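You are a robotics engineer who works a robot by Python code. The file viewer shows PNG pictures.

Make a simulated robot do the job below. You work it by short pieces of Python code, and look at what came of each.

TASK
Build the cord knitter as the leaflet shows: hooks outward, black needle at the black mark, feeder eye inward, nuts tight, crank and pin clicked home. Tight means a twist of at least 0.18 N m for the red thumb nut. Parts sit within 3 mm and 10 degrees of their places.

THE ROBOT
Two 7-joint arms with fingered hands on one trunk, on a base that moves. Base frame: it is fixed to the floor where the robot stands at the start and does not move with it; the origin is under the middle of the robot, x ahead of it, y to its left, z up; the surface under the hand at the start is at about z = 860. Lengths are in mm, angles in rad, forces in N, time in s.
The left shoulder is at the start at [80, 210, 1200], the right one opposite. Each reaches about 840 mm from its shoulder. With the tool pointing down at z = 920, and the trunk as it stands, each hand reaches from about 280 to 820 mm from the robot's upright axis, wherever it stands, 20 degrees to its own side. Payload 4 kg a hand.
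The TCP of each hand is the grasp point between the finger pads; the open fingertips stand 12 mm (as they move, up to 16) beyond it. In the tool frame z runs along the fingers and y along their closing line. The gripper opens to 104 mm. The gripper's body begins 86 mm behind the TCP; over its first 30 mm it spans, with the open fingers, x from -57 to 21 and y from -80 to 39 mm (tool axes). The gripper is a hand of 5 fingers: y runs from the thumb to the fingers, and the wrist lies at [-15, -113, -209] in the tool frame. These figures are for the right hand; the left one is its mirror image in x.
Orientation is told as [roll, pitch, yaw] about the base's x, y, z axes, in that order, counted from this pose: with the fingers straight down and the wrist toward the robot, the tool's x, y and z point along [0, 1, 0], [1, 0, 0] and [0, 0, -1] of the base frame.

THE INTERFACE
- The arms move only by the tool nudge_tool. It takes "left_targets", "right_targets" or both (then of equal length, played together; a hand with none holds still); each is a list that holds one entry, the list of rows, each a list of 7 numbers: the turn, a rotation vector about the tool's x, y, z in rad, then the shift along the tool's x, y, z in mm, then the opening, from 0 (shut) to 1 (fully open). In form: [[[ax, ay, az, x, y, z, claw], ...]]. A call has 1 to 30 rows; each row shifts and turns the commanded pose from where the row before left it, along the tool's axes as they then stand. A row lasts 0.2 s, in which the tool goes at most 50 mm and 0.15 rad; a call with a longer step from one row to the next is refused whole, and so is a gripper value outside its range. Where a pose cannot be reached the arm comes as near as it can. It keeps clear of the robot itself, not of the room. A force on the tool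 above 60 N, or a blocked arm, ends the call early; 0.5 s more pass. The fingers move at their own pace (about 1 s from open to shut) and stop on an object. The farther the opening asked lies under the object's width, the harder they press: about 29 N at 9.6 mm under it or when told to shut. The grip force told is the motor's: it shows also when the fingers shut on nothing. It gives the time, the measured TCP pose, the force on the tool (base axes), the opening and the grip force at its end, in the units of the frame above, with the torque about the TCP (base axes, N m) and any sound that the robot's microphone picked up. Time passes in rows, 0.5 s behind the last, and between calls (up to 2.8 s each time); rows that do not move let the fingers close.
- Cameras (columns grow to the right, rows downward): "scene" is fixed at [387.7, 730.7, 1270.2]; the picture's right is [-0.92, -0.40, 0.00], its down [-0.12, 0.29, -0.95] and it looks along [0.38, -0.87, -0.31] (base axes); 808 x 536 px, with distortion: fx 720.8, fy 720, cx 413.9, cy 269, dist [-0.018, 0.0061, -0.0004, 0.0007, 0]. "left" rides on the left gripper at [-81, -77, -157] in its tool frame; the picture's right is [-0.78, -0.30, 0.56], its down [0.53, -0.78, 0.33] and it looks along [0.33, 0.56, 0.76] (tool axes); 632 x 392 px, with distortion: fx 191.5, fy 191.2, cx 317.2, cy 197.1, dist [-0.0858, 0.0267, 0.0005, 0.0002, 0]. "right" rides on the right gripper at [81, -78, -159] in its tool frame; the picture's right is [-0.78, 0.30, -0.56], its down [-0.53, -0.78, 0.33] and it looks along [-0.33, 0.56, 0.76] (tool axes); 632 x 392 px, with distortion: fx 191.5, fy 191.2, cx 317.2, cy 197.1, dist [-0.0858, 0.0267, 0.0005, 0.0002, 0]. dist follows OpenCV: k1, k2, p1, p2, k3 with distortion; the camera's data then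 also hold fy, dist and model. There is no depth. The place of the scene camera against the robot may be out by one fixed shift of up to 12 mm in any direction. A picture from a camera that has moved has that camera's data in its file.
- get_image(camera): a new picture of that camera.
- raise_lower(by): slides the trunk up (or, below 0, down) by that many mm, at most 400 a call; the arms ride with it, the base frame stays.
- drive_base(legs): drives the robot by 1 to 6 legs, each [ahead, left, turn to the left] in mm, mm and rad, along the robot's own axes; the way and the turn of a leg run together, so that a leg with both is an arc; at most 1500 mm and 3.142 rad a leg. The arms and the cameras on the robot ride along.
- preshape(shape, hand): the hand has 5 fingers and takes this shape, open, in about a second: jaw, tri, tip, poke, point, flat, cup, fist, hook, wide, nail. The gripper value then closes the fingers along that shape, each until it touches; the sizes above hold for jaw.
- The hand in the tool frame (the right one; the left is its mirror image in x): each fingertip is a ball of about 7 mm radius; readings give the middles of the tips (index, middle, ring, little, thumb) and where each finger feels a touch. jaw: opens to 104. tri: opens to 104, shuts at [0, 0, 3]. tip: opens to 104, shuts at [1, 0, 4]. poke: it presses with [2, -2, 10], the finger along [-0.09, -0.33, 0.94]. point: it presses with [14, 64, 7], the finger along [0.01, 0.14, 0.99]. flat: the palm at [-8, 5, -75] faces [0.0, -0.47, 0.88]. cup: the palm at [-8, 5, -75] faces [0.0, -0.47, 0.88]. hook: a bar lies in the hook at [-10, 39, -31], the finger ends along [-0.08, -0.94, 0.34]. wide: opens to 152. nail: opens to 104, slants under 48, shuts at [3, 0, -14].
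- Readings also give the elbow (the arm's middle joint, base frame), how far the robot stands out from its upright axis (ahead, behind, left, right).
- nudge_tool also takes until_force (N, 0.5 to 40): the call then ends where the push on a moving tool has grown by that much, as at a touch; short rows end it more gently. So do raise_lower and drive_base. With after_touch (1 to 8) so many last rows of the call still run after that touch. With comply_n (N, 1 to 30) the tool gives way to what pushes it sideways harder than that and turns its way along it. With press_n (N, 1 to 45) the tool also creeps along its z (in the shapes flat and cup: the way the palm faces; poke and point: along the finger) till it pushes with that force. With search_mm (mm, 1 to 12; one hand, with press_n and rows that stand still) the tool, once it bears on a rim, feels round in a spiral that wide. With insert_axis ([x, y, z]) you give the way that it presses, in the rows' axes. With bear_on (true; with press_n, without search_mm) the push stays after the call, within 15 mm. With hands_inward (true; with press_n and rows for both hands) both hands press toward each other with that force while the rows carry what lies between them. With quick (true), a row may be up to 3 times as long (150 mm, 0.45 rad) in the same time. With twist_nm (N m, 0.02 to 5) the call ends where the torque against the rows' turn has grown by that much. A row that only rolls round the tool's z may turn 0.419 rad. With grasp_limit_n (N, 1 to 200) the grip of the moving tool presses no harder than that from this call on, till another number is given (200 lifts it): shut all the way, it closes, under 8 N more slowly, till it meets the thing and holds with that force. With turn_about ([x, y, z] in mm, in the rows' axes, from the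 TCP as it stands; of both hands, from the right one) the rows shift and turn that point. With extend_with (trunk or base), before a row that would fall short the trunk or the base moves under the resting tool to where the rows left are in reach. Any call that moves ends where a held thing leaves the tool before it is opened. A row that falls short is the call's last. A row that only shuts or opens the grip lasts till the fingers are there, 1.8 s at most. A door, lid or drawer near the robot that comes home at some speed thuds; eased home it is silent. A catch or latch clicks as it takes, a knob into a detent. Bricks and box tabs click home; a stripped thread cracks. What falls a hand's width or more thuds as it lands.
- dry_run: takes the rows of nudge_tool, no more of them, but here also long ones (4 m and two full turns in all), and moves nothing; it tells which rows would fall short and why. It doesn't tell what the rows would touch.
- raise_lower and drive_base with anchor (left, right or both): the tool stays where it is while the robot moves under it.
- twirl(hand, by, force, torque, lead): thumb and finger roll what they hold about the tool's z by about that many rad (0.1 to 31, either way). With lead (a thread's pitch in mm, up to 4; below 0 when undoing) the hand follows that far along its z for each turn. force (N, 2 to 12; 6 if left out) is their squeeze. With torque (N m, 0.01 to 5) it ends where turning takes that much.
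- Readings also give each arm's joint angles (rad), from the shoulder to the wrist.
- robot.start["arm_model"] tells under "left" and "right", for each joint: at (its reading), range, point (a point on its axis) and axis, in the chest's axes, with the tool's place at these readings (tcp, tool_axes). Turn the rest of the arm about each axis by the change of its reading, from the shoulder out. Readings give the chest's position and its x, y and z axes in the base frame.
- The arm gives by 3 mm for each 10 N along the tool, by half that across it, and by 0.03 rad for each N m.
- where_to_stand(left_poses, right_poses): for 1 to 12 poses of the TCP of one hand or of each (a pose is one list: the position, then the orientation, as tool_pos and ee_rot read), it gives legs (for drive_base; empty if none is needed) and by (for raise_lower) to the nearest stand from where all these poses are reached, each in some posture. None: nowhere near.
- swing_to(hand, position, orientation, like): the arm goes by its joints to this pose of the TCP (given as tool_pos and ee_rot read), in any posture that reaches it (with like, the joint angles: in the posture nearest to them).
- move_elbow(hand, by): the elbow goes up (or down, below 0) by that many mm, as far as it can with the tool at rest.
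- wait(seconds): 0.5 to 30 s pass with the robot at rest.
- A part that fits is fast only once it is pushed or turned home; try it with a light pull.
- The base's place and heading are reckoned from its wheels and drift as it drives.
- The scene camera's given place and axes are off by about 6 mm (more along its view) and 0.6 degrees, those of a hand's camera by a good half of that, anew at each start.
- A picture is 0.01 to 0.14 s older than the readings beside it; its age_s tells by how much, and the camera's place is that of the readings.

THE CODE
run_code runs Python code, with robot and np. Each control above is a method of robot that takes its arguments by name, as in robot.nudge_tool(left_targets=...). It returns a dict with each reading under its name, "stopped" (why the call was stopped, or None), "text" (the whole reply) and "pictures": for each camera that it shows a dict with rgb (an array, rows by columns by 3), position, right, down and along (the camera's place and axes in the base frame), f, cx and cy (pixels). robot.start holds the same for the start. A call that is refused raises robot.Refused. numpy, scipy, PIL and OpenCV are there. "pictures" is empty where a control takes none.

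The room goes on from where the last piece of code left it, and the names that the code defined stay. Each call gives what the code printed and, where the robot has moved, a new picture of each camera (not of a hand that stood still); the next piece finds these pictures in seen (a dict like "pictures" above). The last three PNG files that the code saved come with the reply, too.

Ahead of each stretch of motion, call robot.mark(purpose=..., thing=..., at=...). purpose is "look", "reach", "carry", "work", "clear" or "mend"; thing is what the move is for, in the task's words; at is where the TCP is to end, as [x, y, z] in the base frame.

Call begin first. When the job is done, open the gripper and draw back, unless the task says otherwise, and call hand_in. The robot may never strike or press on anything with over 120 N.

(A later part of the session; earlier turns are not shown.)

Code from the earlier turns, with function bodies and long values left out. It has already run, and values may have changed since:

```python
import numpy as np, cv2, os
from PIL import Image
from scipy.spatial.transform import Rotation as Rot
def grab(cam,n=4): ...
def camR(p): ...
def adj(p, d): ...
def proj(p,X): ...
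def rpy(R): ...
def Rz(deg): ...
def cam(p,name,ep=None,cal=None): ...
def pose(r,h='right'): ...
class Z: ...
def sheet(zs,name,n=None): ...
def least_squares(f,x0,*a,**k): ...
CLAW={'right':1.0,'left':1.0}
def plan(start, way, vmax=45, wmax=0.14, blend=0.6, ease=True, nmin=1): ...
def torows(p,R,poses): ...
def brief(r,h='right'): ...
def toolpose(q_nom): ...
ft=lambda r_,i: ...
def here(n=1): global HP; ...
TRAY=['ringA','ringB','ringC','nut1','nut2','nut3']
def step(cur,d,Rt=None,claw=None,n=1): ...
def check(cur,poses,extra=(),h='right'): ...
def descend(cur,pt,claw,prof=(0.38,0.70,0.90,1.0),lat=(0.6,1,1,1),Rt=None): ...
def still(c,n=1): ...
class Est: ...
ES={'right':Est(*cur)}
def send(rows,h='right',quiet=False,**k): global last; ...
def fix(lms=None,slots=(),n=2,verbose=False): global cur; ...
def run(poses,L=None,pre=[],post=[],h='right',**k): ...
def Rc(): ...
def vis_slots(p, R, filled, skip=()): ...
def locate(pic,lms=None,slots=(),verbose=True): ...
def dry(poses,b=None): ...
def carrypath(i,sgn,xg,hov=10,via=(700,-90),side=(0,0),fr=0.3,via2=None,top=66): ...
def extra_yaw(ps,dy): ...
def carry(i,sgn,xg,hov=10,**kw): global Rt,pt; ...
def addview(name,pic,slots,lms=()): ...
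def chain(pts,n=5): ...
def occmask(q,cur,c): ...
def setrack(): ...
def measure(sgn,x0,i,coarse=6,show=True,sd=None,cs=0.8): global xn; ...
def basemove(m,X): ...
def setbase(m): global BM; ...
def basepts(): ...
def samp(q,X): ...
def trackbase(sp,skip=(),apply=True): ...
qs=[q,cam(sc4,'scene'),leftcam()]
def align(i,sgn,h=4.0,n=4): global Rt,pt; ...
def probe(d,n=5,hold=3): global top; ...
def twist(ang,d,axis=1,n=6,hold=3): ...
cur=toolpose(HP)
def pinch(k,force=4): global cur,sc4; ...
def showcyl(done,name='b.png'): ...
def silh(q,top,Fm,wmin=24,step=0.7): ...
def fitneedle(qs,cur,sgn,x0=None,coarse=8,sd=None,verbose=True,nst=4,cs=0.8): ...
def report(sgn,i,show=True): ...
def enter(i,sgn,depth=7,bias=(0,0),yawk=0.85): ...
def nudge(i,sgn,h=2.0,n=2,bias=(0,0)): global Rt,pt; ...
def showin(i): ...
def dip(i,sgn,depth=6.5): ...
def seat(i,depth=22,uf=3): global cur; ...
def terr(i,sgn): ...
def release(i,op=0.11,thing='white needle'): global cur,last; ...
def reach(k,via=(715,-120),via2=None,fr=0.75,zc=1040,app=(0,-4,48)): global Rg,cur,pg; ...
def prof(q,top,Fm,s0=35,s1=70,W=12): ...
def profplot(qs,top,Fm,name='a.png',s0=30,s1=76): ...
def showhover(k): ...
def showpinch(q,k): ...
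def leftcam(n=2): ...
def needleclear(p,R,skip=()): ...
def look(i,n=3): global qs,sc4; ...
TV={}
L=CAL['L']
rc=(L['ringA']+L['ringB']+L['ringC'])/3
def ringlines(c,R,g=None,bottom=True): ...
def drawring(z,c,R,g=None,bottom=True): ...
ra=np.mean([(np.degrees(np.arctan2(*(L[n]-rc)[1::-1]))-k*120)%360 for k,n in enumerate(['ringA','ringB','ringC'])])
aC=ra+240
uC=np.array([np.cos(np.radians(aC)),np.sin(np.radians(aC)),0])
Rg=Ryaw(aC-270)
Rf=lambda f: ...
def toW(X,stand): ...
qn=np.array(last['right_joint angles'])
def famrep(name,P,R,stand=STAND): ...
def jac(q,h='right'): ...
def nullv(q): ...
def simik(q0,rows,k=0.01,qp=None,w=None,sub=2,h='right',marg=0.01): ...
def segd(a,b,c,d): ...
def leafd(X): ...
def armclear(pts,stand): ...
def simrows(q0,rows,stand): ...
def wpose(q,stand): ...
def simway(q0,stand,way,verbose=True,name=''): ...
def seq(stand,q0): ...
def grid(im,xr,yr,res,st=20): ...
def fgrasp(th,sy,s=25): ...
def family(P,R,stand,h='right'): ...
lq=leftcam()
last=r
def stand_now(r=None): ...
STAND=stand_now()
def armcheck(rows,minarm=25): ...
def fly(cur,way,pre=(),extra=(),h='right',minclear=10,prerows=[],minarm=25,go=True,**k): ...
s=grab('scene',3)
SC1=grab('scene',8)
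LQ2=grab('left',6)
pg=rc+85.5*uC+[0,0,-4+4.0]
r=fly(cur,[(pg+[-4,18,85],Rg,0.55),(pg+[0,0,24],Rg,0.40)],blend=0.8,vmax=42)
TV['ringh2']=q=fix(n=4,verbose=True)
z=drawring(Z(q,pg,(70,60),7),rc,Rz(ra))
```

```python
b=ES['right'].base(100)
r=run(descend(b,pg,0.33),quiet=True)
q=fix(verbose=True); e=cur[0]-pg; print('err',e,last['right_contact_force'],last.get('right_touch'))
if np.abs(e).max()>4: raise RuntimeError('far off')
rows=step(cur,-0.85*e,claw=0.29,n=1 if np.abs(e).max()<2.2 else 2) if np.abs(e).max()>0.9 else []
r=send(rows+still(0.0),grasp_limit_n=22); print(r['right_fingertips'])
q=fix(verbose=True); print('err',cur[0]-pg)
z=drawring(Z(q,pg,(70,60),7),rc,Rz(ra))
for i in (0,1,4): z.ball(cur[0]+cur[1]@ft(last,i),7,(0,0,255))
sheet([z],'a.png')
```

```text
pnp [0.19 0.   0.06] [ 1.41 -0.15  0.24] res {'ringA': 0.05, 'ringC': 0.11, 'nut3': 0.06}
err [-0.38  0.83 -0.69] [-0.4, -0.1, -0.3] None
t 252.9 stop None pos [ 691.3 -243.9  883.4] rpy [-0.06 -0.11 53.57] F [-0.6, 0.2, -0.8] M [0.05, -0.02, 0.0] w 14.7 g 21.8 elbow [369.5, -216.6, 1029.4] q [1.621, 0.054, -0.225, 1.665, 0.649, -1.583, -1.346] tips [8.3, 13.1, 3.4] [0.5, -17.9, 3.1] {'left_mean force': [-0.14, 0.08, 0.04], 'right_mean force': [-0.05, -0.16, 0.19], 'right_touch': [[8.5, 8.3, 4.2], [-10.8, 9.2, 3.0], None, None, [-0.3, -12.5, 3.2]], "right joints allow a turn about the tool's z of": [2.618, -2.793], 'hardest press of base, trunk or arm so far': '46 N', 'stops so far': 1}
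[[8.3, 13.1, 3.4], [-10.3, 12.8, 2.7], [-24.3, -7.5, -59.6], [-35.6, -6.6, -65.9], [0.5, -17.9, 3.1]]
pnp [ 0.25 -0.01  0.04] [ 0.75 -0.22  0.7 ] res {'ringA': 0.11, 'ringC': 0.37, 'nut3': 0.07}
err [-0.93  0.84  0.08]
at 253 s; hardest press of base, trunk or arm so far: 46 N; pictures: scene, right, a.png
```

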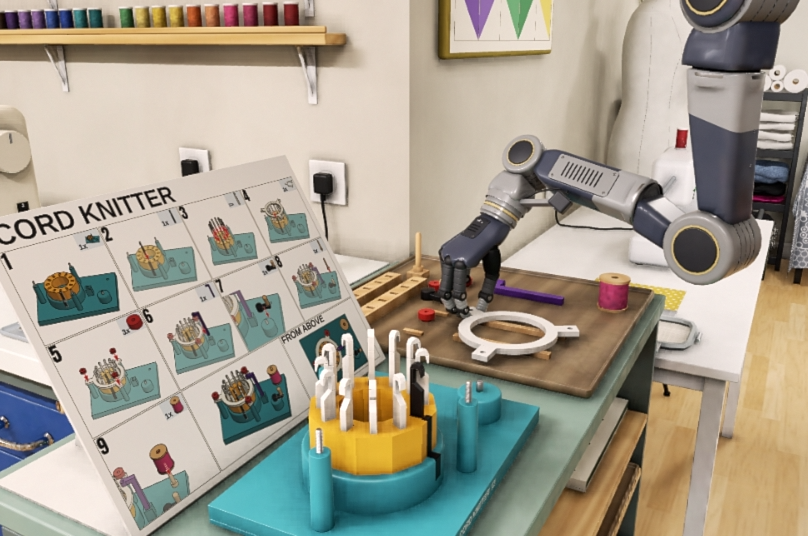

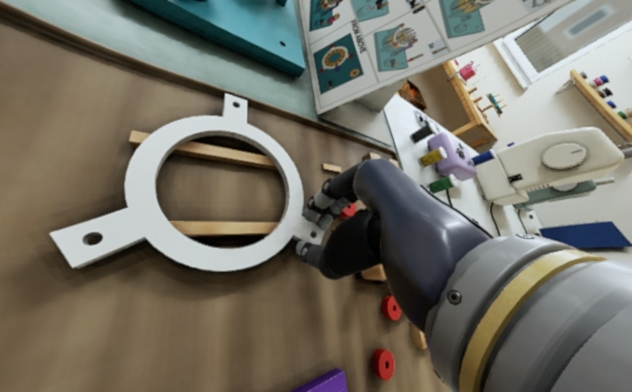

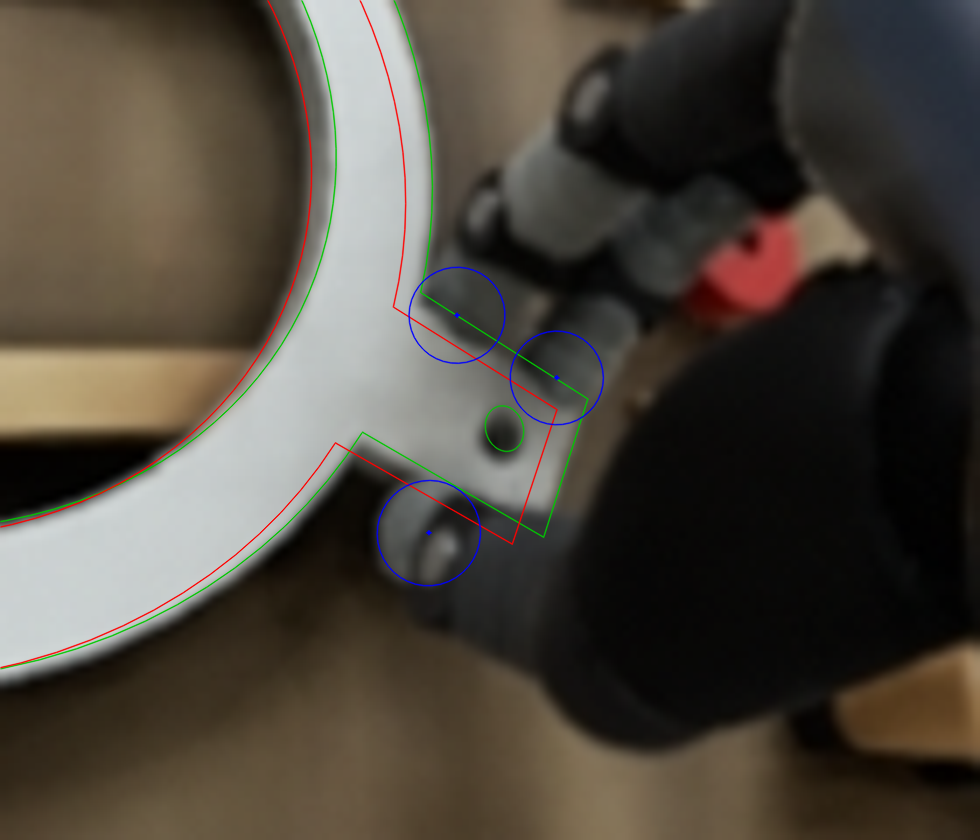

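```python
for n in ('ringA','ringB','ringC'):
    if n in TRAY: TRAY.remove(n)
# generic edge fit
def edgeobs(q,P,T,rng=2.5,mask=None):
    u=proj(q,P); t=proj(q,P+0.3*T)-u; t/=np.linalg.norm(t,axis=1)[:,None]+1e-9; n=np.c_[t[:,1],-t[:,0]]
    if '_g' not in q or q['_g'][0] is not q['rgb']: q['_g']=(q['rgb'],cv2.GaussianBlur(q['rgb'].astype('f4'),(0,0),0.6))
    im=q['_g'][1]; s=np.arange(-rng-0.5,rng+0.51,0.125); U=(u[:,None]+s[None,:,None]*n[:,None]).astype('f4')
    v=sum(cv2.remap(im,U[...,0]+np.float32(k)*t[:,None,0].astype('f4'),U[...,1]+np.float32(k)*t[:,None,1].astype('f4'),cv2.INTER_CUBIC) for k in(-0.7,0,0.7))/3
    g=np.linalg.norm(v[:,8:]-v[:,:-8],axis=2); sc_=s[4:-4]; j=(g*np.exp(-0.5*(sc_/rng)**2)).argmax(1); gm=g[np.arange(len(j)),j]
    w=np.clip(g-0.6*gm[:,None],0,None)*(np.abs(sc_[None]-sc_[j][:,None])<1.2); d=(w*sc_).sum(1)/(w.sum(1)+1e-9)
    H,W=im.shape[:2]; ok=(u[:,0]>4)&(u[:,1]>4)&(u[:,0]<W-5)&(u[:,1]<H-5)&(j>1)&(j<len(sc_)-2)&(gm>10)
    c=(P-q['position'])@camR(q).T; ok&=(c[:,2]>0)&(np.hypot(c[:,0],c[:,1])<2.4*c[:,2])
    if mask is not None: ui=np.clip(u.round().astype(int),0,[W-1,H-1]); ok&=mask[ui[:,1],ui[:,0]]==0
    return u+d[:,None]*n,n,np.where(ok,np.clip(gm/40,0,1),0)
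def edgefit(model,x0,sd,cams,rngs=(5,3,2,1.5),masks=None,sig=0.3,verbose=True):
    # model(x,q,x_ref)->(P,T): points and tangents; the set of points is chosen by x_ref
    x=np.array(x0,float); sd=np.array(sd,float); bl=np.zeros(len(cams)); masks=masks or [None]*len(cams)
    for rng in rngs:
        xr=x.copy(); ob=[edgeobs(q,*model(x,q,xr),rng,m) for q,m in zip(cams,masks)]
        def res(y,det=False):
            o=[((proj(q,model(y[:len(x)],q,xr)[0])-u)*n).sum(1)+b for q,(u,n,w),b in zip(cams,ob,y[len(x):])]
            if det: return o
            o=[w*np.sign(e)*np.sqrt(np.log1p((e/sig)**2)) for e,(u,n,w) in zip(o,ob)]
            return np.r_[np.concatenate(o),(y[:len(x)]-x0)/sd,y[len(x):]/0.2]
        y=least_squares(res,np.r_[x,bl]+1e-4,x_scale=1.0,max_nfev=25).x; x,bl=y[:len(x)],y[len(x):]
    if verbose: print('fit',x.round(2),'bloom',bl.round(2),'med res',[(float(np.median(np.abs(e[w>0.3])).round(2)) if (w>0.3).any() else None,int((w>0.3).sum())) for e,(u,n,w) in zip(res(y,True),ob)])
    return x
def resample(X,st):
    d=np.linalg.norm(np.diff(X,axis=0),axis=1); P=[];T=[]; s=np.r_[0,np.cumsum(d)]
    for a in np.arange(st/2,s[-1],st):
        i=min(np.searchsorted(s,a)-1,len(d)-1)
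        if d[i]>1e-6: t=(X[i+1]-X[i])/d[i]; P.append(X[i]+t*(a-s[i])); T.append(t)
    return np.array(P),np.array(T)
_rl=ringlines(np.zeros(3),np.eye(3),bottom=False)
_a=[resample(X[::-1],1.7) for X,b in _rl[:3]]+[resample(_rl[3][0],2.5),resample(_rl[4][0][::-1],2.5)]
RP,RT=np.vstack([a[0] for a in _a]),np.vstack([a[1] for a in _a]); k_=~((RP[:,0]>62)&(np.abs(RP[:,1])<24)&(np.hypot(RP[:,0]-87.8,RP[:,1])>4)); RP,RT=RP[k_],RT[k_]
def ringpose(x): return x[:3],Rot.from_rotvec(np.radians([x[3],x[4],0])).as_matrix()@Rz(x[5])
def ringmodel(x,q,xr):
    c,R=ringpose(x); return c+RP@R.T,RT@R.T
def ringx(c,R):
    z=R[:,2]; rv=np.cross([0,0,1],z); rv*=np.arcsin(np.linalg.norm(rv))/(np.linalg.norm(rv)+1e-12); Q=Rot.from_rotvec(rv).as_matrix().T@R
    return np.r_[c,np.degrees(rv[:2]),np.degrees(np.arctan2(Q[1,0],Q[0,0]))]
xr0=edgefit(ringmodel,np.r_[rc,0,0,aC-360],[3,3,3,3,3,3],[q]); c_,R_=ringpose(xr0); RIN=(cur[1].T@(c_-cur[0]),cur[1].T@R_); print(RIN)
robot.mark(purpose='carry',thing='white ring',at=[721.,144.,960.])
p,R=ES['right'].base(100)
r=fly(cur,[(p+[0,0,30],R,0),(p+[3,22,75],R,0)],pre=[(p+[0,0,4],R,0),(p+[0,0,13],R,0)],vmax=30)
here(4); cur=toolpose(HP); q=cam(HP,'right'); cur=toolpose(HP)
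xr1=edgefit(ringmodel,ringx(cur[0]+cur[1]@RIN[0],cur[1]@RIN[1]),[5,5,10,8,8,5],[q],rngs=(9,6,4,2.5,1.5))
sq2=cam(grab('scene',3),'scene')
sheet([drawring(Z(q,xr1[:3],(170,110),3),*ringpose(xr1)),drawring(Z(sq2,xr1[:3],(80,50),6),*ringpose(xr1))],'a.png')
```

```text
fit [ 621.5  -195.17  883.11    0.32   -0.21  -36.63] bloom [-0.21] med res [(0.14, 374)]
(array([84.49, -1.23, -0.33]), array([[-1.  , -0.01, -0.  ],
       [-0.01,  1.  , -0.  ],
       [ 0.  , -0.  , -1.  ]]))
6 rows; leaflet clearance 137; every row is in reach
arm: err 0.0 clear 70 (table) lim 0.25 elbow [ 386. -228. 1032.] q [ 1.57  0.12 -0.26  1.86  0.67 -1.74 -1.12]
t 254.7 stop None pos [ 694.5 -221.6  956.6] rpy [ 0.06 -0.11 53.74] F [0.6, 0.5, -1.2] M [-0.01, -0.05, -0.01] w 14.1 g 21.9 elbow [387.6, -228.9, 1027.8] q [1.555, 0.124, -0.243, 1.857, 0.667, -1.742, -1.119] tips [8.3, 13.1, 3.4] [0.5, -17.9, 3.1] {'right_touch': [[7.8, 9.3, 4.4], [-9.4, 9.5, 3.2], None, None, [0.0, -12.8, 2.2]], "right joints allow a turn about the tool's z of": [2.269, -2.967], 'hardest press of base, trunk or arm so far': '46 N', 'stops so far': 1}
fit [ 622.62 -173.84  957.85    0.1     4.31  -36.29] bloom [0.09] med res [(0.34, 174)]
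at 255 s; hardest press of base, trunk or arm so far: 46 N; pictures: scene, right
```

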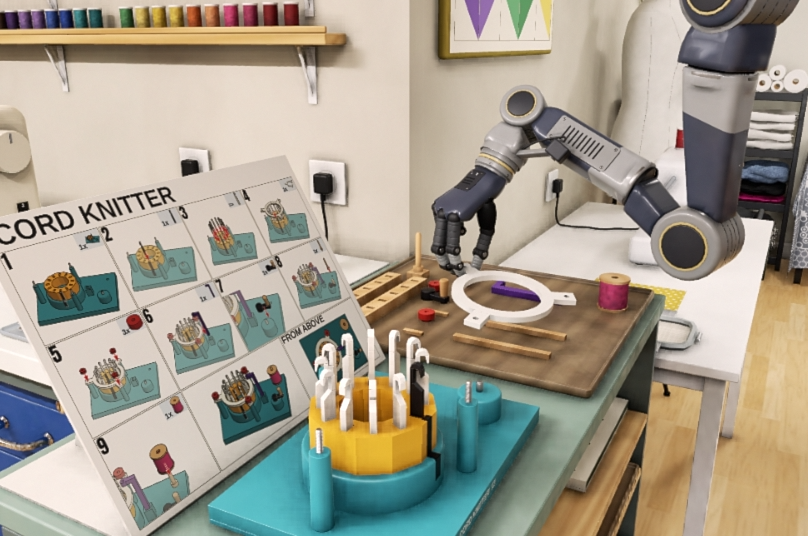

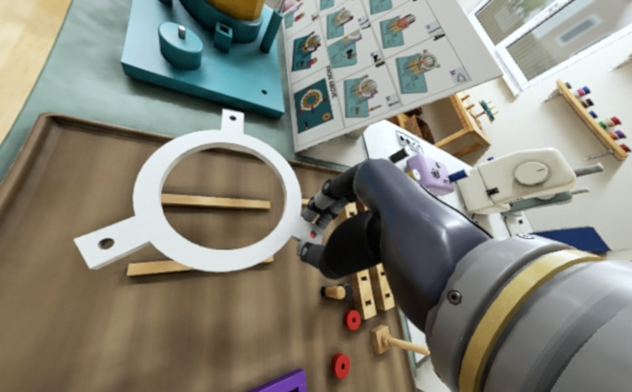

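```python
def ringscore(x,cams):
    s=0
    for q in cams:
        P,T=ringmodel(x,q,x); u=proj(q,P); U,n,w=edgeobs(q,P,T,1.5); s+=(w*np.exp(-0.5*(((U-u)*n).sum(1)/0.7)**2)).mean()
    return s
def ringfind(cams,cur,droops=np.arange(-2,20,1.0),sd=[4,4,6,5,5,4],fitcams=None):
    best=[]
    for d in droops:
        Q=Rot.from_rotvec([0,-np.radians(d),0]).as_matrix(); pv=np.array([0,0,3.3])
        x=ringx(cur[0]+cur[1]@(pv+Q@(RIN[0]-pv)),cur[1]@Q@RIN[1]); best.append((ringscore(x,cams),d,x))
    s,d,x=max(best,key=lambda t:t[0]); print('droop',d,round(s,2))
    return edgefit(ringmodel,x,sd,fitcams or cams,rngs=(4,2.5,1.5,1.5))
xr1=ringfind([q],cur); xs1=edgefit(ringmodel,xr1,[4,4,4,3,3,3],[sq2],rngs=(3,2,1.5))
sheet([drawring(Z(q,xr1[:3],(140,100),3),*ringpose(xr1)),drawring(Z(sq2,xr1[:3],(75,50),5),*ringpose(xr1))],'a.png')
c_,R_=ringpose(xr1); print('in tool',cur[1].T@(c_-cur[0]),np.degrees(Rot.from_matrix(cur[1].T@R_@RIN[1].T).as_rotvec()))
```

```text
droop 9.0 0.8
fit [ 624.93 -173.56  945.17   -5.21   -6.86  -37.18] bloom [-0.11] med res [(0.12, 373)]
fit [ 626.26 -175.18  943.24   -5.4    -6.75  -37.06] bloom [-0.11] med res [(0.09, 305)]
in tool [84.07 -1.13 12.48] [ 0.45 -8.74  0.42]
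at 255 s; hardest press of base, trunk or arm so far: 46 N; pictures: a.png
```

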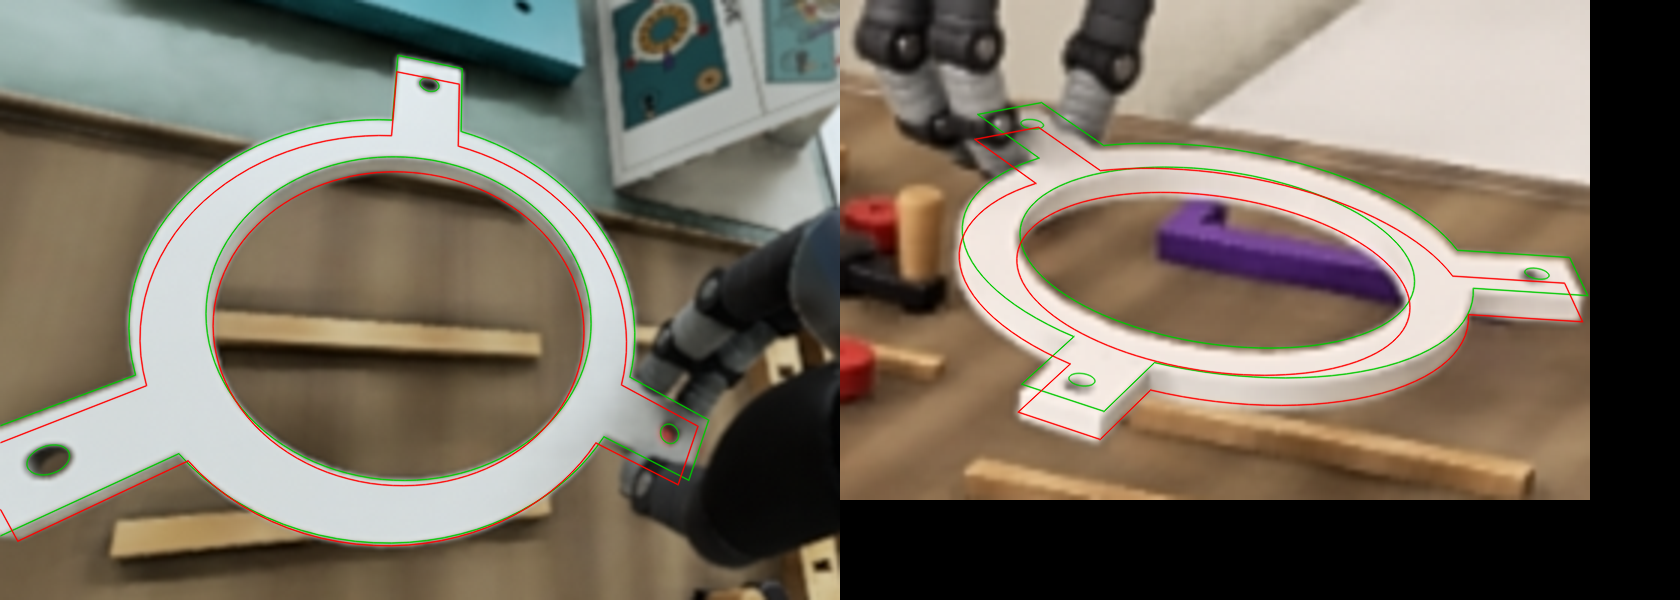

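```python
r=robot.wait(seconds=1.0); last=r; print(r['t'],r.get('right_touch'),r['right_mean force'],r['right_moment'],r['right_fingertips'])
here(4); cur=toolpose(HP); q=cam(HP,'right'); xr1=ringfind([q],cur)
c_,R_=ringpose(xr1); print('in tool',cur[1].T@(c_-cur[0]),np.degrees(Rot.from_matrix(cur[1].T@R_@RIN[1].T).as_rotvec()))
```

```text
255.7 [[8.2, 8.9, 3.5], [-8.8, 8.5, 3.3], None, None, [1.3, -13.2, 2.7]] [-0.11, 0.14, -0.57] [-0.05, -0.02, -0.01] [[8.3, 13.1, 3.4], [-9.2, 12.7, 3.5], [-26.3, -4.5, -66.3], [-36.9, -5.4, -69.7], [0.5, -17.9, 3.1]]
droop 9.0 0.78
fit [ 624.82 -173.55  945.04   -5.15   -6.79  -37.22] bloom [-0.11] med res [(0.12, 372)]
in tool [84.08 -1.13 12.41] [ 0.44 -8.66  0.45]
at 256 s; hardest press of base, trunk or arm so far: 46 N; pictures: scene
```

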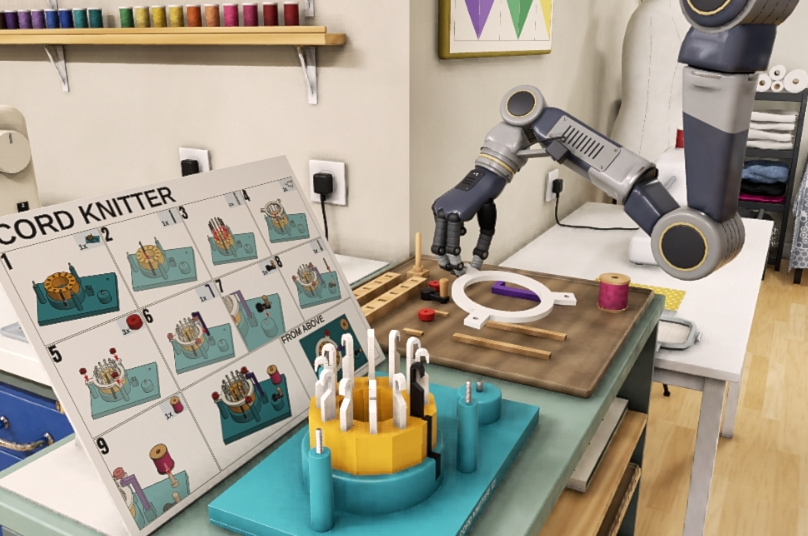

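```python
RIN0=RIN; RIN=(cur[1].T@(c_-cur[0]),cur[1].T@R_)
SCEN=np.array([650.6,192.2]); SANG=85.75
def studpos(k,z=973.): a=np.radians(SANG+120*k); return np.array([SCEN[0]+87.8*np.cos(a),SCEN[1]+87.8*np.sin(a),z])
def ringhand(ztop,dxy=(0,0),dyaw=0):
    Rr=Rz(SANG+240+dyaw); R=Rr@RIN[1].T; return np.array([SCEN[0]+dxy[0],SCEN[1]+dxy[1],ztop])-R@RIN[0],R
pt,Rt=ringhand(1027); print(pt,np.degrees(rpy(Rt)))
p,R=ES['right'].base(100); rv=Rot.from_matrix(R.T@Rt).as_rotvec(); Rf=lambda f:R@Rot.from_rotvec(f*rv).as_matrix()
ex=[(*(RIN[0]+RIN[1]@(Rz(a)@[r_,0,0])),8) for a in range(0,360,30) for r_ in (66,)]+[(*(RIN[0]+RIN[1]@(Rz(a)@[97,0,0])),13) for a in (0,120,240)]
r=fly(cur,[(np.array([700,-130,1035.]),Rf(0.7),0),(np.array([706,-40,1052.]),Rt,0),(pt+[0,-10,22],Rt,0),(pt,Rt,0)],extra=ex,vmax=34,blend=1.0)
q=fix(lms=['pinhole'],n=4,verbose=True); xr1=ringfind([q],cur,droops=np.arange(-4,6,1.))
sq2=cam(grab('scene',4),'scene'); xs1=edgefit(ringmodel,xr1,[4,4,4,3,3,3],[sq2],rngs=(3,2,1.5))
z=drawring(Z(q,xr1[:3],(160,130),4),*ringpose(xr1))
for k in range(3): z.circ(studpos(k),2.5,(255,0,255)).circ(studpos(k,952),9,(255,0,255))
for n in ('socket','shaft','pinhole'): z.dot(L[n],(255,0,255))
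sheet([z],'a.png'); print('target',SCEN,SANG+240-360)
```

```text
[ 722.12  146.27 1026.73] [ 8.58 -0.3  56.53]
14 rows; leaflet clearance 87; every row is in reach
arm: err 0.0 clear 71 (table) lim 0.17 elbow [ 540. -184. 1083.] q [ 0.69  0.64 -0.58  1.51  0.55 -1.39 -0.01]
t 259.0 stop None pos [ 721.2  144.6 1028.1] rpy [ 8.42 -0.11 56.32] F [0.0, 1.3, -1.0] M [-0.01, -0.08, -0.01] w 14.0 g 21.8 elbow [532.8, -175.9, 1077.4] q [0.644, 0.623, -0.51, 1.524, 0.515, -1.422, -0.028] tips [8.3, 13.1, 3.4] [0.5, -17.9, 3.1] {'right_touch': [[8.2, 9.7, 4.3], [-9.0, 8.9, 3.5], None, None, [1.0, -12.9, 3.3]], "right joints allow a turn about the tool's z of": [1.571, -1.92], 'hardest press of base, trunk or arm so far': '46 N', 'stops so far': 1}
pnp [-0.09 -0.   -0.01] [-0.11 -0.5   0.08] res {'pinhole': 0.03}
droop 2.0 0.81
fit [ 648.42  190.73 1024.48   -1.73   -1.73  -34.41] bloom [-0.13] med res [(0.17, 374)]
fit [ 648.94  189.02 1023.83   -1.83   -1.5   -34.34] bloom [-0.07] med res [(0.14, 289)]
target [650.6 192.2] -34.25
at 259 s; hardest press of base, trunk or arm so far: 46 N; pictures: scene, right, a.png
```

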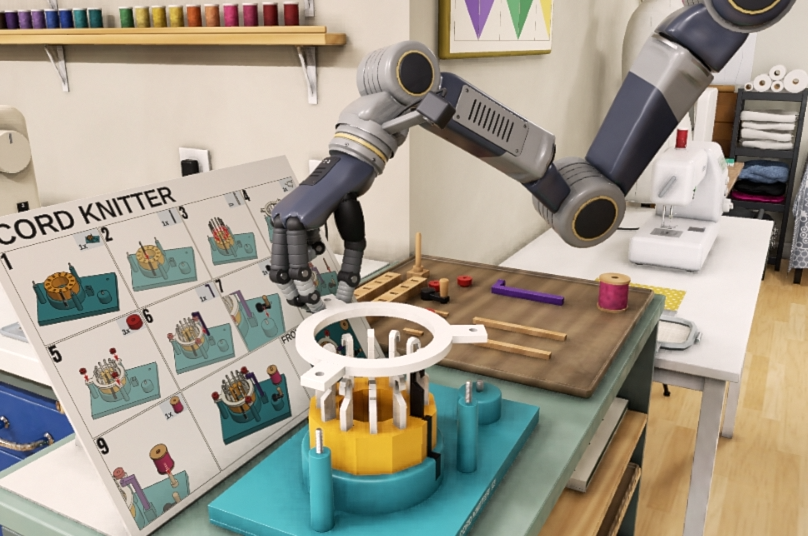

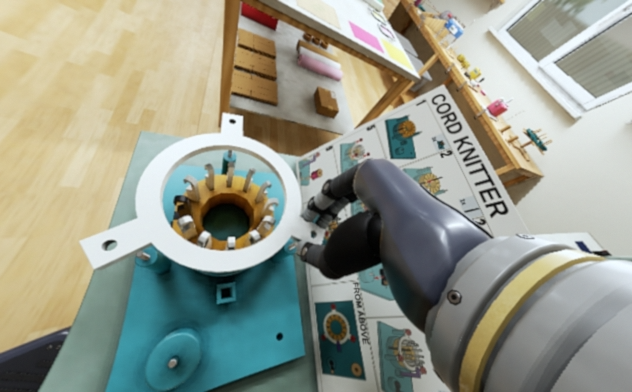

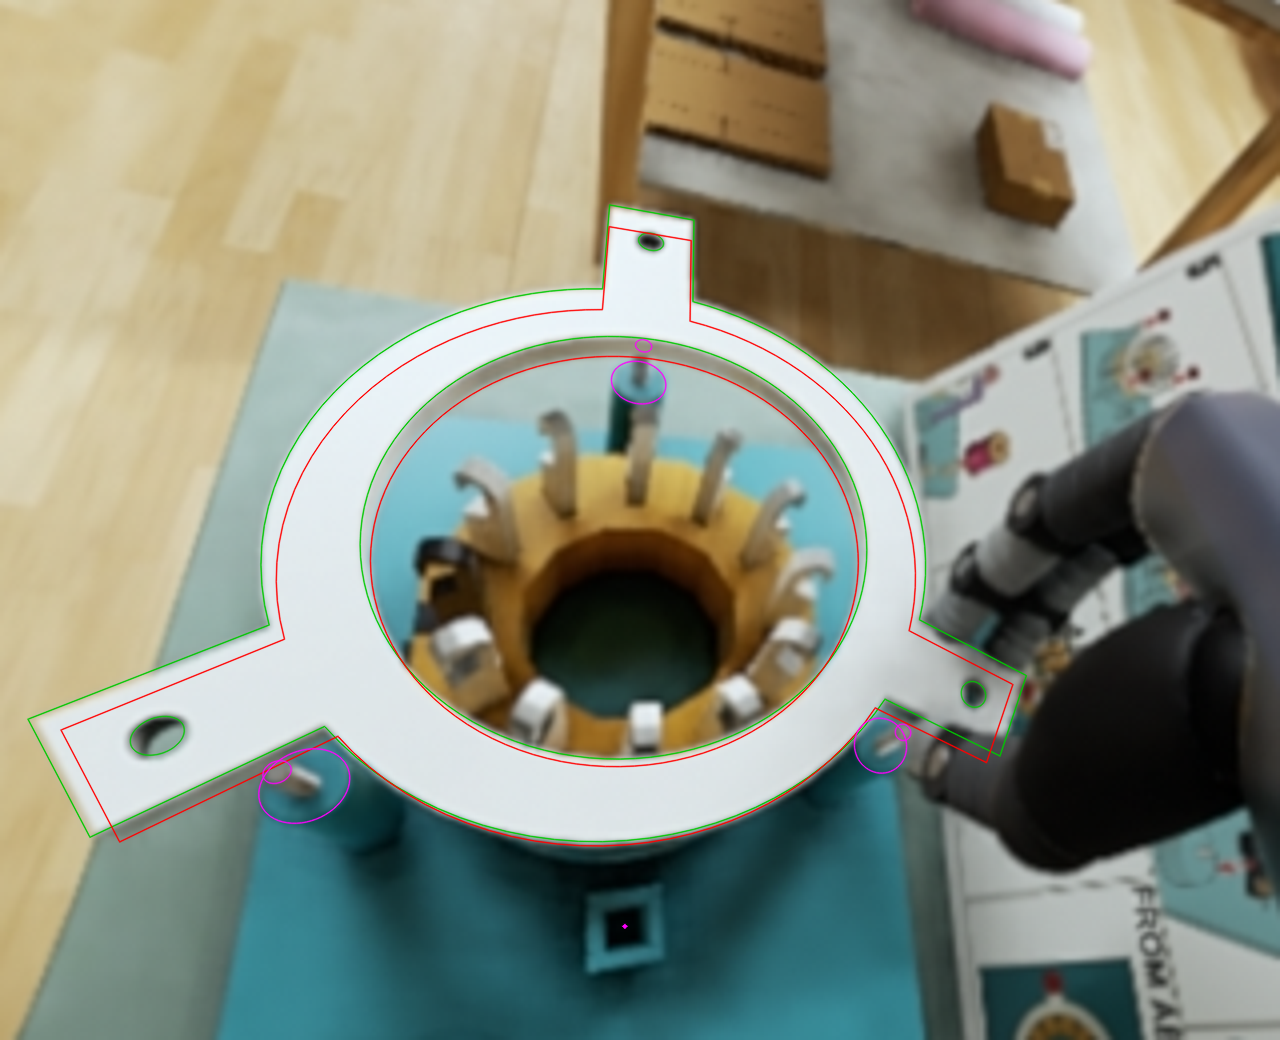

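```python
TV['ringover']=q; HPover=HP
KN=dict(cx=650.6,cy=192.2,ang=85.75,zp=882.,u0=-191.,u1=111.,v0=-104.5,v1=104.5, sx=-87.6,sy=0.,sz=911.,so=9.5,si=5.6, bx=-145.,by=49.8,bz=909.,br=22., px=-158.,py=-70.2,pr=4., zt=952.,rp=9.)
def kframe(K): return np.array([K['cx'],K['cy'],0]),Rz(K['ang'])
def kloc(X,K=KN): o,R=kframe(K); return (np.array(X)-o)@R
for n in ('c1','c2','c3','socket','shaft','pinhole'): print(n,kloc(L[n]))
def circ3(x,y,z,r,n=40): t=np.linspace(0,2*np.pi,n,endpoint=False); return np.c_[x+r*np.cos(t),y+r*np.sin(t),np.full(n,z)],np.c_[-np.sin(t),np.cos(t),0*t]
def seg3(a,b,n,m=0.12): a,b=np.array(a,float),np.array(b,float); s=np.linspace(m,1-m,n)[:,None]; return a+s*(b-a),np.tile((b-a)/np.linalg.norm(b-a),(n,1))
def rect3(x0,x1,y0,y1,z,n,m=0.12):
    c=[(x0,y0,z),(x1,y0,z),(x1,y1,z),(x0,y1,z)]; s=[seg3(c[i],c[(i+1)%4],n,m) for i in range(4)]; return np.vstack([a[0] for a in s]),np.vstack([a[1] for a in s])
def kparts(K):
    P={'plate':rect3(K['u0'],K['u1'],K['v0'],K['v1'],K['zp'],30,0.04),'so':rect3(K['sx']-K['so'],K['sx']+K['so'],K['sy']-K['so'],K['sy']+K['so'],K['sz'],5),'si':rect3(K['sx']-K['si'],K['sx']+K['si'],K['sy']-K['si'],K['sy']+K['si'],K['sz'],4,0.2),
       'boss':circ3(K['bx'],K['by'],K['bz'],K['br']),'pin':circ3(K['px'],K['py'],K['zp'],K['pr'],14)}
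    for k in range(3): a=np.radians(120*k); P['post%d'%k]=circ3(87.8*np.cos(a),87.8*np.sin(a),K['zt'],K['rp'],18)
    o,R=kframe(K); return {n:(o+a@R.T,b@R.T) for n,(a,b) in P.items()}
def drawk(z,K=None):
    for n,(a,b) in kparts(K or KN).items(): z.dot(a,(255,0,255),1)
    return z
LQ=cam(LQ2,'left')
sheet([drawk(Z(TV['ringover'],[640,90,900],(115,85),5)),drawk(Z(LQ,[640,150,900],(90,70),4))],'a.png')
sheet([drawk(Z(TV['s11'],[620,100,900],(130,130),4)),drawk(Z(TV['ringh'],[640,120,900],(80,100),4))],'b.png')
sheet([drawk(Z(cam(SC1,'scene'),[640,150,900],(190,110),4))],'c.png')
```

```text
c1 [-189.63 -105.24  882.01]
c2 [-191.13  103.69  881.72]
c3 [110.71 105.17 879.23]
socket [-87.74   0.01 910.83]
shaft [-144.94   49.84  921.84]
pinhole [-157.94  -70.25  883.01]
at 259 s; hardest press of base, trunk or arm so far: 46 N; pictures: c.png
```

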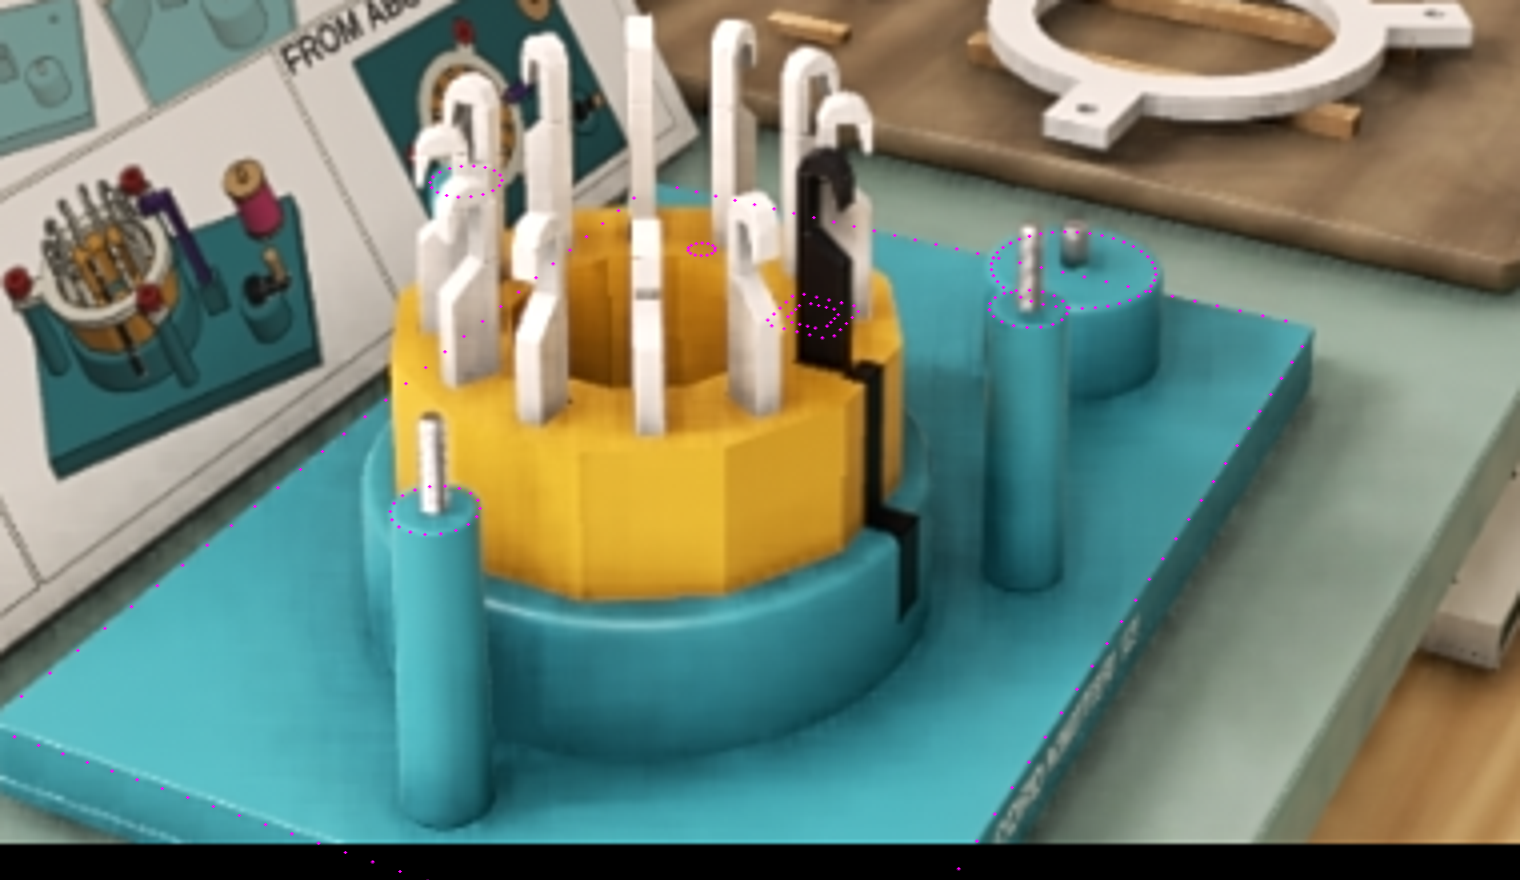

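```python
sheet([drawk(Z(TV['ringover'],[640,90,900],(115,85),4)),drawk(Z(LQ,[640,150,900],(70,70),4))],'a.png')
import os; print(os.getcwd(),[(f,os.path.getsize(f)) for f in os.listdir('.') if f.endswith('.png')])
```

```text
/workdir/runs/start0 [('a.png', 550070), ('c.png', 797052), ('b.png', 930970)]
at 259 s; hardest press of base, trunk or arm so far: 46 N; pictures: a.png
```

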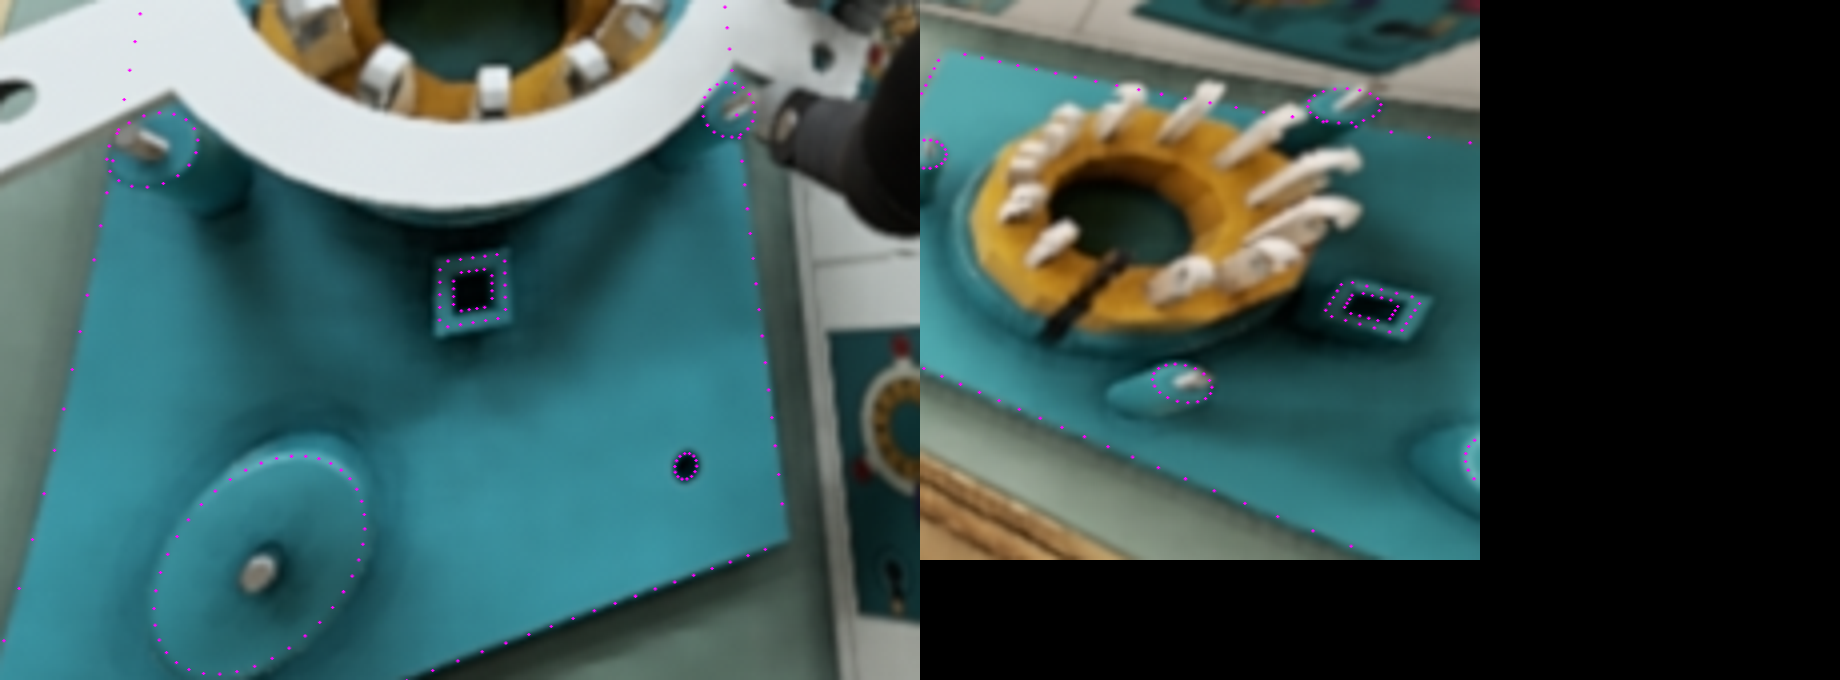

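```python
def hidden(q,P,K=None,extra=()):
    K=K or KN; o,R=kframe(K); cy=[(o[:2],67,880,909),(o[:2],58,880,953),(o[:2],53,880,1008),((o+R@[K['bx'],K['by'],0])[:2],K['br']-1,880,K['bz']-1),((o+R@[K['sx'],0,0])[:2],12,880,K['sz']-2)]+[(studpos(k)[:2],8.,880,951) for k in range(3)]+[(studpos(k)[:2],4.5,950,974) for k in range(3)]+list(extra)
    d=q['position']-P; d/=np.linalg.norm(d,axis=1)[:,None]; X=P[:,None]+np.arange(2,260,2.)[None,:,None]*d[:,None]; h=np.zeros(len(P),bool)
    for c,r,z0,z1 in cy: h|=((np.linalg.norm(X[...,:2]-c,axis=2)<r)&(X[...,2]>z0)&(X[...,2]<z1)).any(1)
    return h
def ringmask(q,x,pad=3):
    m=np.zeros(q['rgb'].shape[:2],np.uint8); ls=ringlines(*ringpose(x))
    for o_,i_ in((3,4),(5,6)):
        a=np.zeros_like(m); cv2.fillPoly(a,[np.clip(proj(q,ls[o_][0]),-2000,2000).round().astype('i4')],1); cv2.fillPoly(a,[np.clip(proj(q,ls[i_][0]),-2000,2000).round().astype('i4')],0); m|=a
    return cv2.dilate(m,np.ones((2*pad+1,2*pad+1),np.uint8))
HM=np.zeros((392,632),np.uint8); cv2.fillPoly(HM,[np.array([(292,262),(296,205),(318,178),(355,152),(388,152),(500,230),(632,255),(632,392),(420,392),(420,300),(385,268),(335,285)],'i4')],1)
def kpts(K,parts=None):
    P=kparts(K); ks=[k for k in P if parts is None or k in parts]; return np.vstack([P[k][0] for k in ks]),np.vstack([P[k][1] for k in ks]),np.concatenate([[k]*len(P[k][0]) for k in ks])
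KN.update(so=10.8,si=5.6)
views=[('scene',cam(SC1,'scene'),None,(1e-5,1e-3)),('over',TV['ringover'],HM|ringmask(TV['ringover'],xr1),(0.002,0.8)),('s11',TV['s11'],HM,(0.002,0.8)),('ringh',TV['ringh'],HM,(0.0015,0.5)),('ringh2',TV['ringh2'],HM,(0.0015,0.5)),('up',TV['up'],HM,(0.0015,0.6)),('left',LQ,None,(0.005,2.0))]
keys=[k for k in KN if k not in('cx','cy','ang')]; k0=np.array([KN[k] for k in keys]); nk=len(keys); y=np.r_[k0,np.zeros(6*len(views))]
for rng in (3,2,1.5,1.5):
    K=dict(KN); K.update(zip(keys,y[:nk])); P,T,nm=kpts(K); ob=[]
    for j,(n,q_,m,sd) in enumerate(views):
        qa_=adj(q_,y[nk+6*j:nk+6*j+6]); u,nn,w=edgeobs(qa_,P,T,rng,m); w=w*~hidden(qa_,P,K); ob.append((u,nn,w))
    def res(y,det=False):
        K=dict(KN); K.update(zip(keys,y[:nk])); P=kpts(K)[0]; o=[]; pr=[(y[:nk]-k0)/2.0]; E=[]
        for j,(n,q_,m,sd) in enumerate(views):
            d=y[nk+6*j:nk+6*j+6]; u,nn,w=ob[j]; e=np.where(w>0,((proj(adj(q_,d),P)-u)*nn).sum(1),0); E.append(e); o.append(0.6*w*np.sign(e)*np.sqrt(np.log1p((e/0.35)**2))); pr.append(d/np.repeat(sd,3))
        return E if det else np.concatenate(o+pr)
    y=least_squares(res,y,x_scale=np.r_[np.ones(nk),np.tile([.003]*3+[1]*3,len(views))],max_nfev=15).x
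print({k:round(v,2) for k,v in zip(keys,y[:nk])})
for j,(e,(u,nn,w)) in enumerate(zip(res(y,True),ob)):
    d=y[nk+6*j:nk+6*j+6]; print(views[j][0],np.degrees(d[:3]),d[3:],{str(k):(int(((nm==k)&(w>0.2)).sum()),float(np.median(np.abs(e[(nm==k)&(w>0.2)])).round(2))) for k in np.unique(nm) if ((nm==k)&(w>0.2)).any()})
```

```text
{'zp': np.float64(882.25), 'u0': np.float64(-190.19), 'u1': np.float64(110.2), 'v0': np.float64(-105.18), 'v1': np.float64(104.79), 'sx': np.float64(-87.86), 'sy': np.float64(-0.03), 'sz': np.float64(910.11), 'so': np.float64(11.18), 'si': np.float64(6.06), 'bx': np.float64(-144.24), 'by': np.float64(49.64), 'bz': np.float64(909.5), 'br': np.float64(23.01), 'px': np.float64(-157.88), 'py': np.float64(-70.03), 'pr': np.float64(4.36), 'zt': np.float64(952.5), 'rp': np.float64(8.88)}
scene [ 0. -0.  0.] [-0. -0.  0.] {'boss': (32, 0.39), 'plate': (62, 0.08), 'post0': (15, 0.45), 'post1': (15, 0.24)}
over [ 0.03 -0.03  0.02] [-0.19 -0.05  0.11] {'boss': (34, 0.4), 'pin': (14, 0.05), 'plate': (44, 0.12), 'post0': (1, 0.07), 'post1': (8, 0.38), 'post2': (4, 0.83), 'si': (16, 0.1), 'so': (20, 0.12)}
s11 [ 0.09 -0.08 -0.06] [-0.26 -0.3  -0.11] {'boss': (40, 0.22), 'pin': (14, 0.14), 'plate': (65, 0.1), 'post1': (12, 0.23), 'post2': (14, 0.24), 'si': (16, 0.09), 'so': (20, 0.1)}
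ringh [-0.02 -0.03  0.01] [-0.1   0.18 -0.23] {'boss': (40, 0.2), 'pin': (14, 0.16), 'plate': (88, 0.08), 'post1': (15, 0.26), 'post2': (15, 0.4), 'si': (16, 0.17), 'so': (20, 0.2)}
ringh2 [-0.04 -0.   -0.05] [-0.19  0.27  0.15] {'pin': (14, 0.05), 'plate': (50, 0.1)}
up [-0.02 -0.03  0.01] [-0.18  0.08 -0.08] {'boss': (40, 0.1), 'pin': (14, 0.2), 'plate': (89, 0.1), 'post1': (15, 0.36), 'post2': (15, 0.51), 'si': (16, 0.2), 'so': (20, 0.3)}
left [-0.01 -0.08 -0.04] [0.47 0.21 0.17] {'boss': (12, 0.23), 'plate': (69, 0.1), 'post0': (11, 0.17), 'post1': (14, 0.46), 'post2': (8, 0.12), 'si': (16, 0.15), 'so': (20, 0.16)}
at 259 s; hardest press of base, trunk or arm so far: 46 N; pictures: none, as the robot has not moved
```

```python
KN.update({k:float(v) for k,v in zip(keys,y[:nk])}); LDEL=y[-6:].copy(); LQC=adj(LQ,LDEL)
def leftcam(n=3):
    q=dict(LQC); q.pop('_g',None); q['rgb']=grab('left',n)['rgb']; return q
KUSE=['plate','so','si','pin','boss']; KEXTRA=[]
def camfit(q0,mask=None,parts=None,pri=(0.002,0.8),rngs=(2.5,1.5,1.5),verbose=True,blobs=()):
    P,T,nm=kpts(KN,parts or KUSE); d=np.zeros(6); ww=np.where(nm=='boss',0.3,1.0)
    for rng in rngs:
        qa_=adj(q0,d); u,nn,w=edgeobs(qa_,P,T,rng,mask); w=w*ww*~hidden(qa_,P,KN,KEXTRA)
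        def res(d,det=False):
            e=np.where(w>0,((proj(adj(q0,d),P)-u)*nn).sum(1),0)
            return e if det else np.r_[0.6*w*np.sign(e)*np.sqrt(np.log1p((e/0.3)**2))/0.5,d/np.repeat(pri,3)]
        d=least_squares(res,d+1e-6,x_scale=[.003]*3+[1]*3,max_nfev=20).x
    e=res(d,True)
    if verbose: print('cam',np.degrees(d[:3]),camR(q0).T@d[3:],{str(k):(int(((nm==k)&(w>0.1)).sum()),float(np.median(np.abs(e[(nm==k)&(w>0.1)])).round(2))) for k in np.unique(nm) if ((nm==k)&(w>0.1)).any()})
    return d
def kfix(n=3,mask=None,maskfn=None,**k):
    global cur
    here(n); q0=cam(HP,'right'); m=HM if mask is None else HM|mask
    if maskfn: m=m|maskfn(q0,toolpose(HP))
    d=camfit(q0,m,**k); cur=toolpose(adj(HP,d)); ES['right'].upd(cur[0],0.3); return adj(q0,d)
def ringnow(cur): return ringx(cur[0]+cur[1]@RIN[0],cur[1]@RIN[1])
def ringmeasure(droops=np.arange(-4,5,1.),show=True):
    global RIN,xr1,qs
    q=kfix(4,maskfn=lambda q0,c:ringmask(q0,ringnow(c),5)); xa=ringfind([q],cur,droops=droops); s=cam(grab('scene',4),'scene'); l=leftcam()
    xs=edgefit(ringmodel,xa,[1,1,0.25,0.2,0.2,1],[s],rngs=(2,1.5,1.5)); xl=edgefit(ringmodel,xa,[1,1,0.25,0.2,0.2,1],[l],rngs=(2,1.5,1.5))
    xr1=edgefit(ringmodel,xa,[2,2,2,1,1,1],[q,s,l],rngs=(1.5,1.5)); c_,R_=ringpose(xr1); RIN=(cur[1].T@(c_-cur[0]),cur[1].T@R_); qs=[q,s,l]
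    for k,j in ((0,1),(1,2),(2,0)): print('stud',k+1,'hole bottom - stud top',c_+R_@(Rz(120*j)@[87.8,0,-8])-studpos(k))
    print('centre err',c_[:2]-SCEN,'tilt',xr1[3:5],'yaw err %.2f'%(xr1[5]-(SANG-120)))
    if show:
        zs=[]
        for k in (0,1):
            z=drawring(Z(s,studpos(k),(26,26),10),c_,R_); z.circ(studpos(k),2.5,(255,0,255)); zs.append(z)
        z=drawring(Z(q,studpos(1),(26,26),10),c_,R_); z.circ(studpos(1),2.5,(255,0,255)); zs.append(z); sheet(zs,'a.png')
ringmeasure(show=False)
```

```text
cam [ 0.01 -0.02  0.03] [-0.31 -0.75  0.09] {'boss': (27, 0.33), 'pin': (14, 0.05), 'plate': (44, 0.08), 'si': (16, 0.11), 'so': (20, 0.11)}
droop 2.0 0.81
fit [ 648.15  190.81 1024.64   -1.62   -1.71  -34.39] bloom [-0.13] med res [(0.17, 374)]
fit [ 648.57  189.8  1024.21   -1.77   -1.48  -34.28] bloom [-0.06] med res [(0.13, 289)]
fit [ 647.44  191.21 1023.86   -1.72   -1.5   -34.17] bloom [-0.34] med res [(0.2, 352)]
fit [ 648.09  190.86 1024.58   -1.7    -1.51  -34.35] bloom [-0.11 -0.1  -0.24] med res [(0.19, 373), (0.23, 291), (0.41, 343)]
stud 1 hole bottom - stud top [-2.12 -1.62 41.17]
stud 2 hole bottom - stud top [-2.35 -1.46 42.63]
stud 3 hole bottom - stud top [-2.43 -1.65 46.96]
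centre err [-2.51 -1.34] tilt [-1.7  -1.51] yaw err -0.10
at 259 s; hardest press of base, trunk or arm so far: 46 N; pictures: none, as the robot has not moved
```

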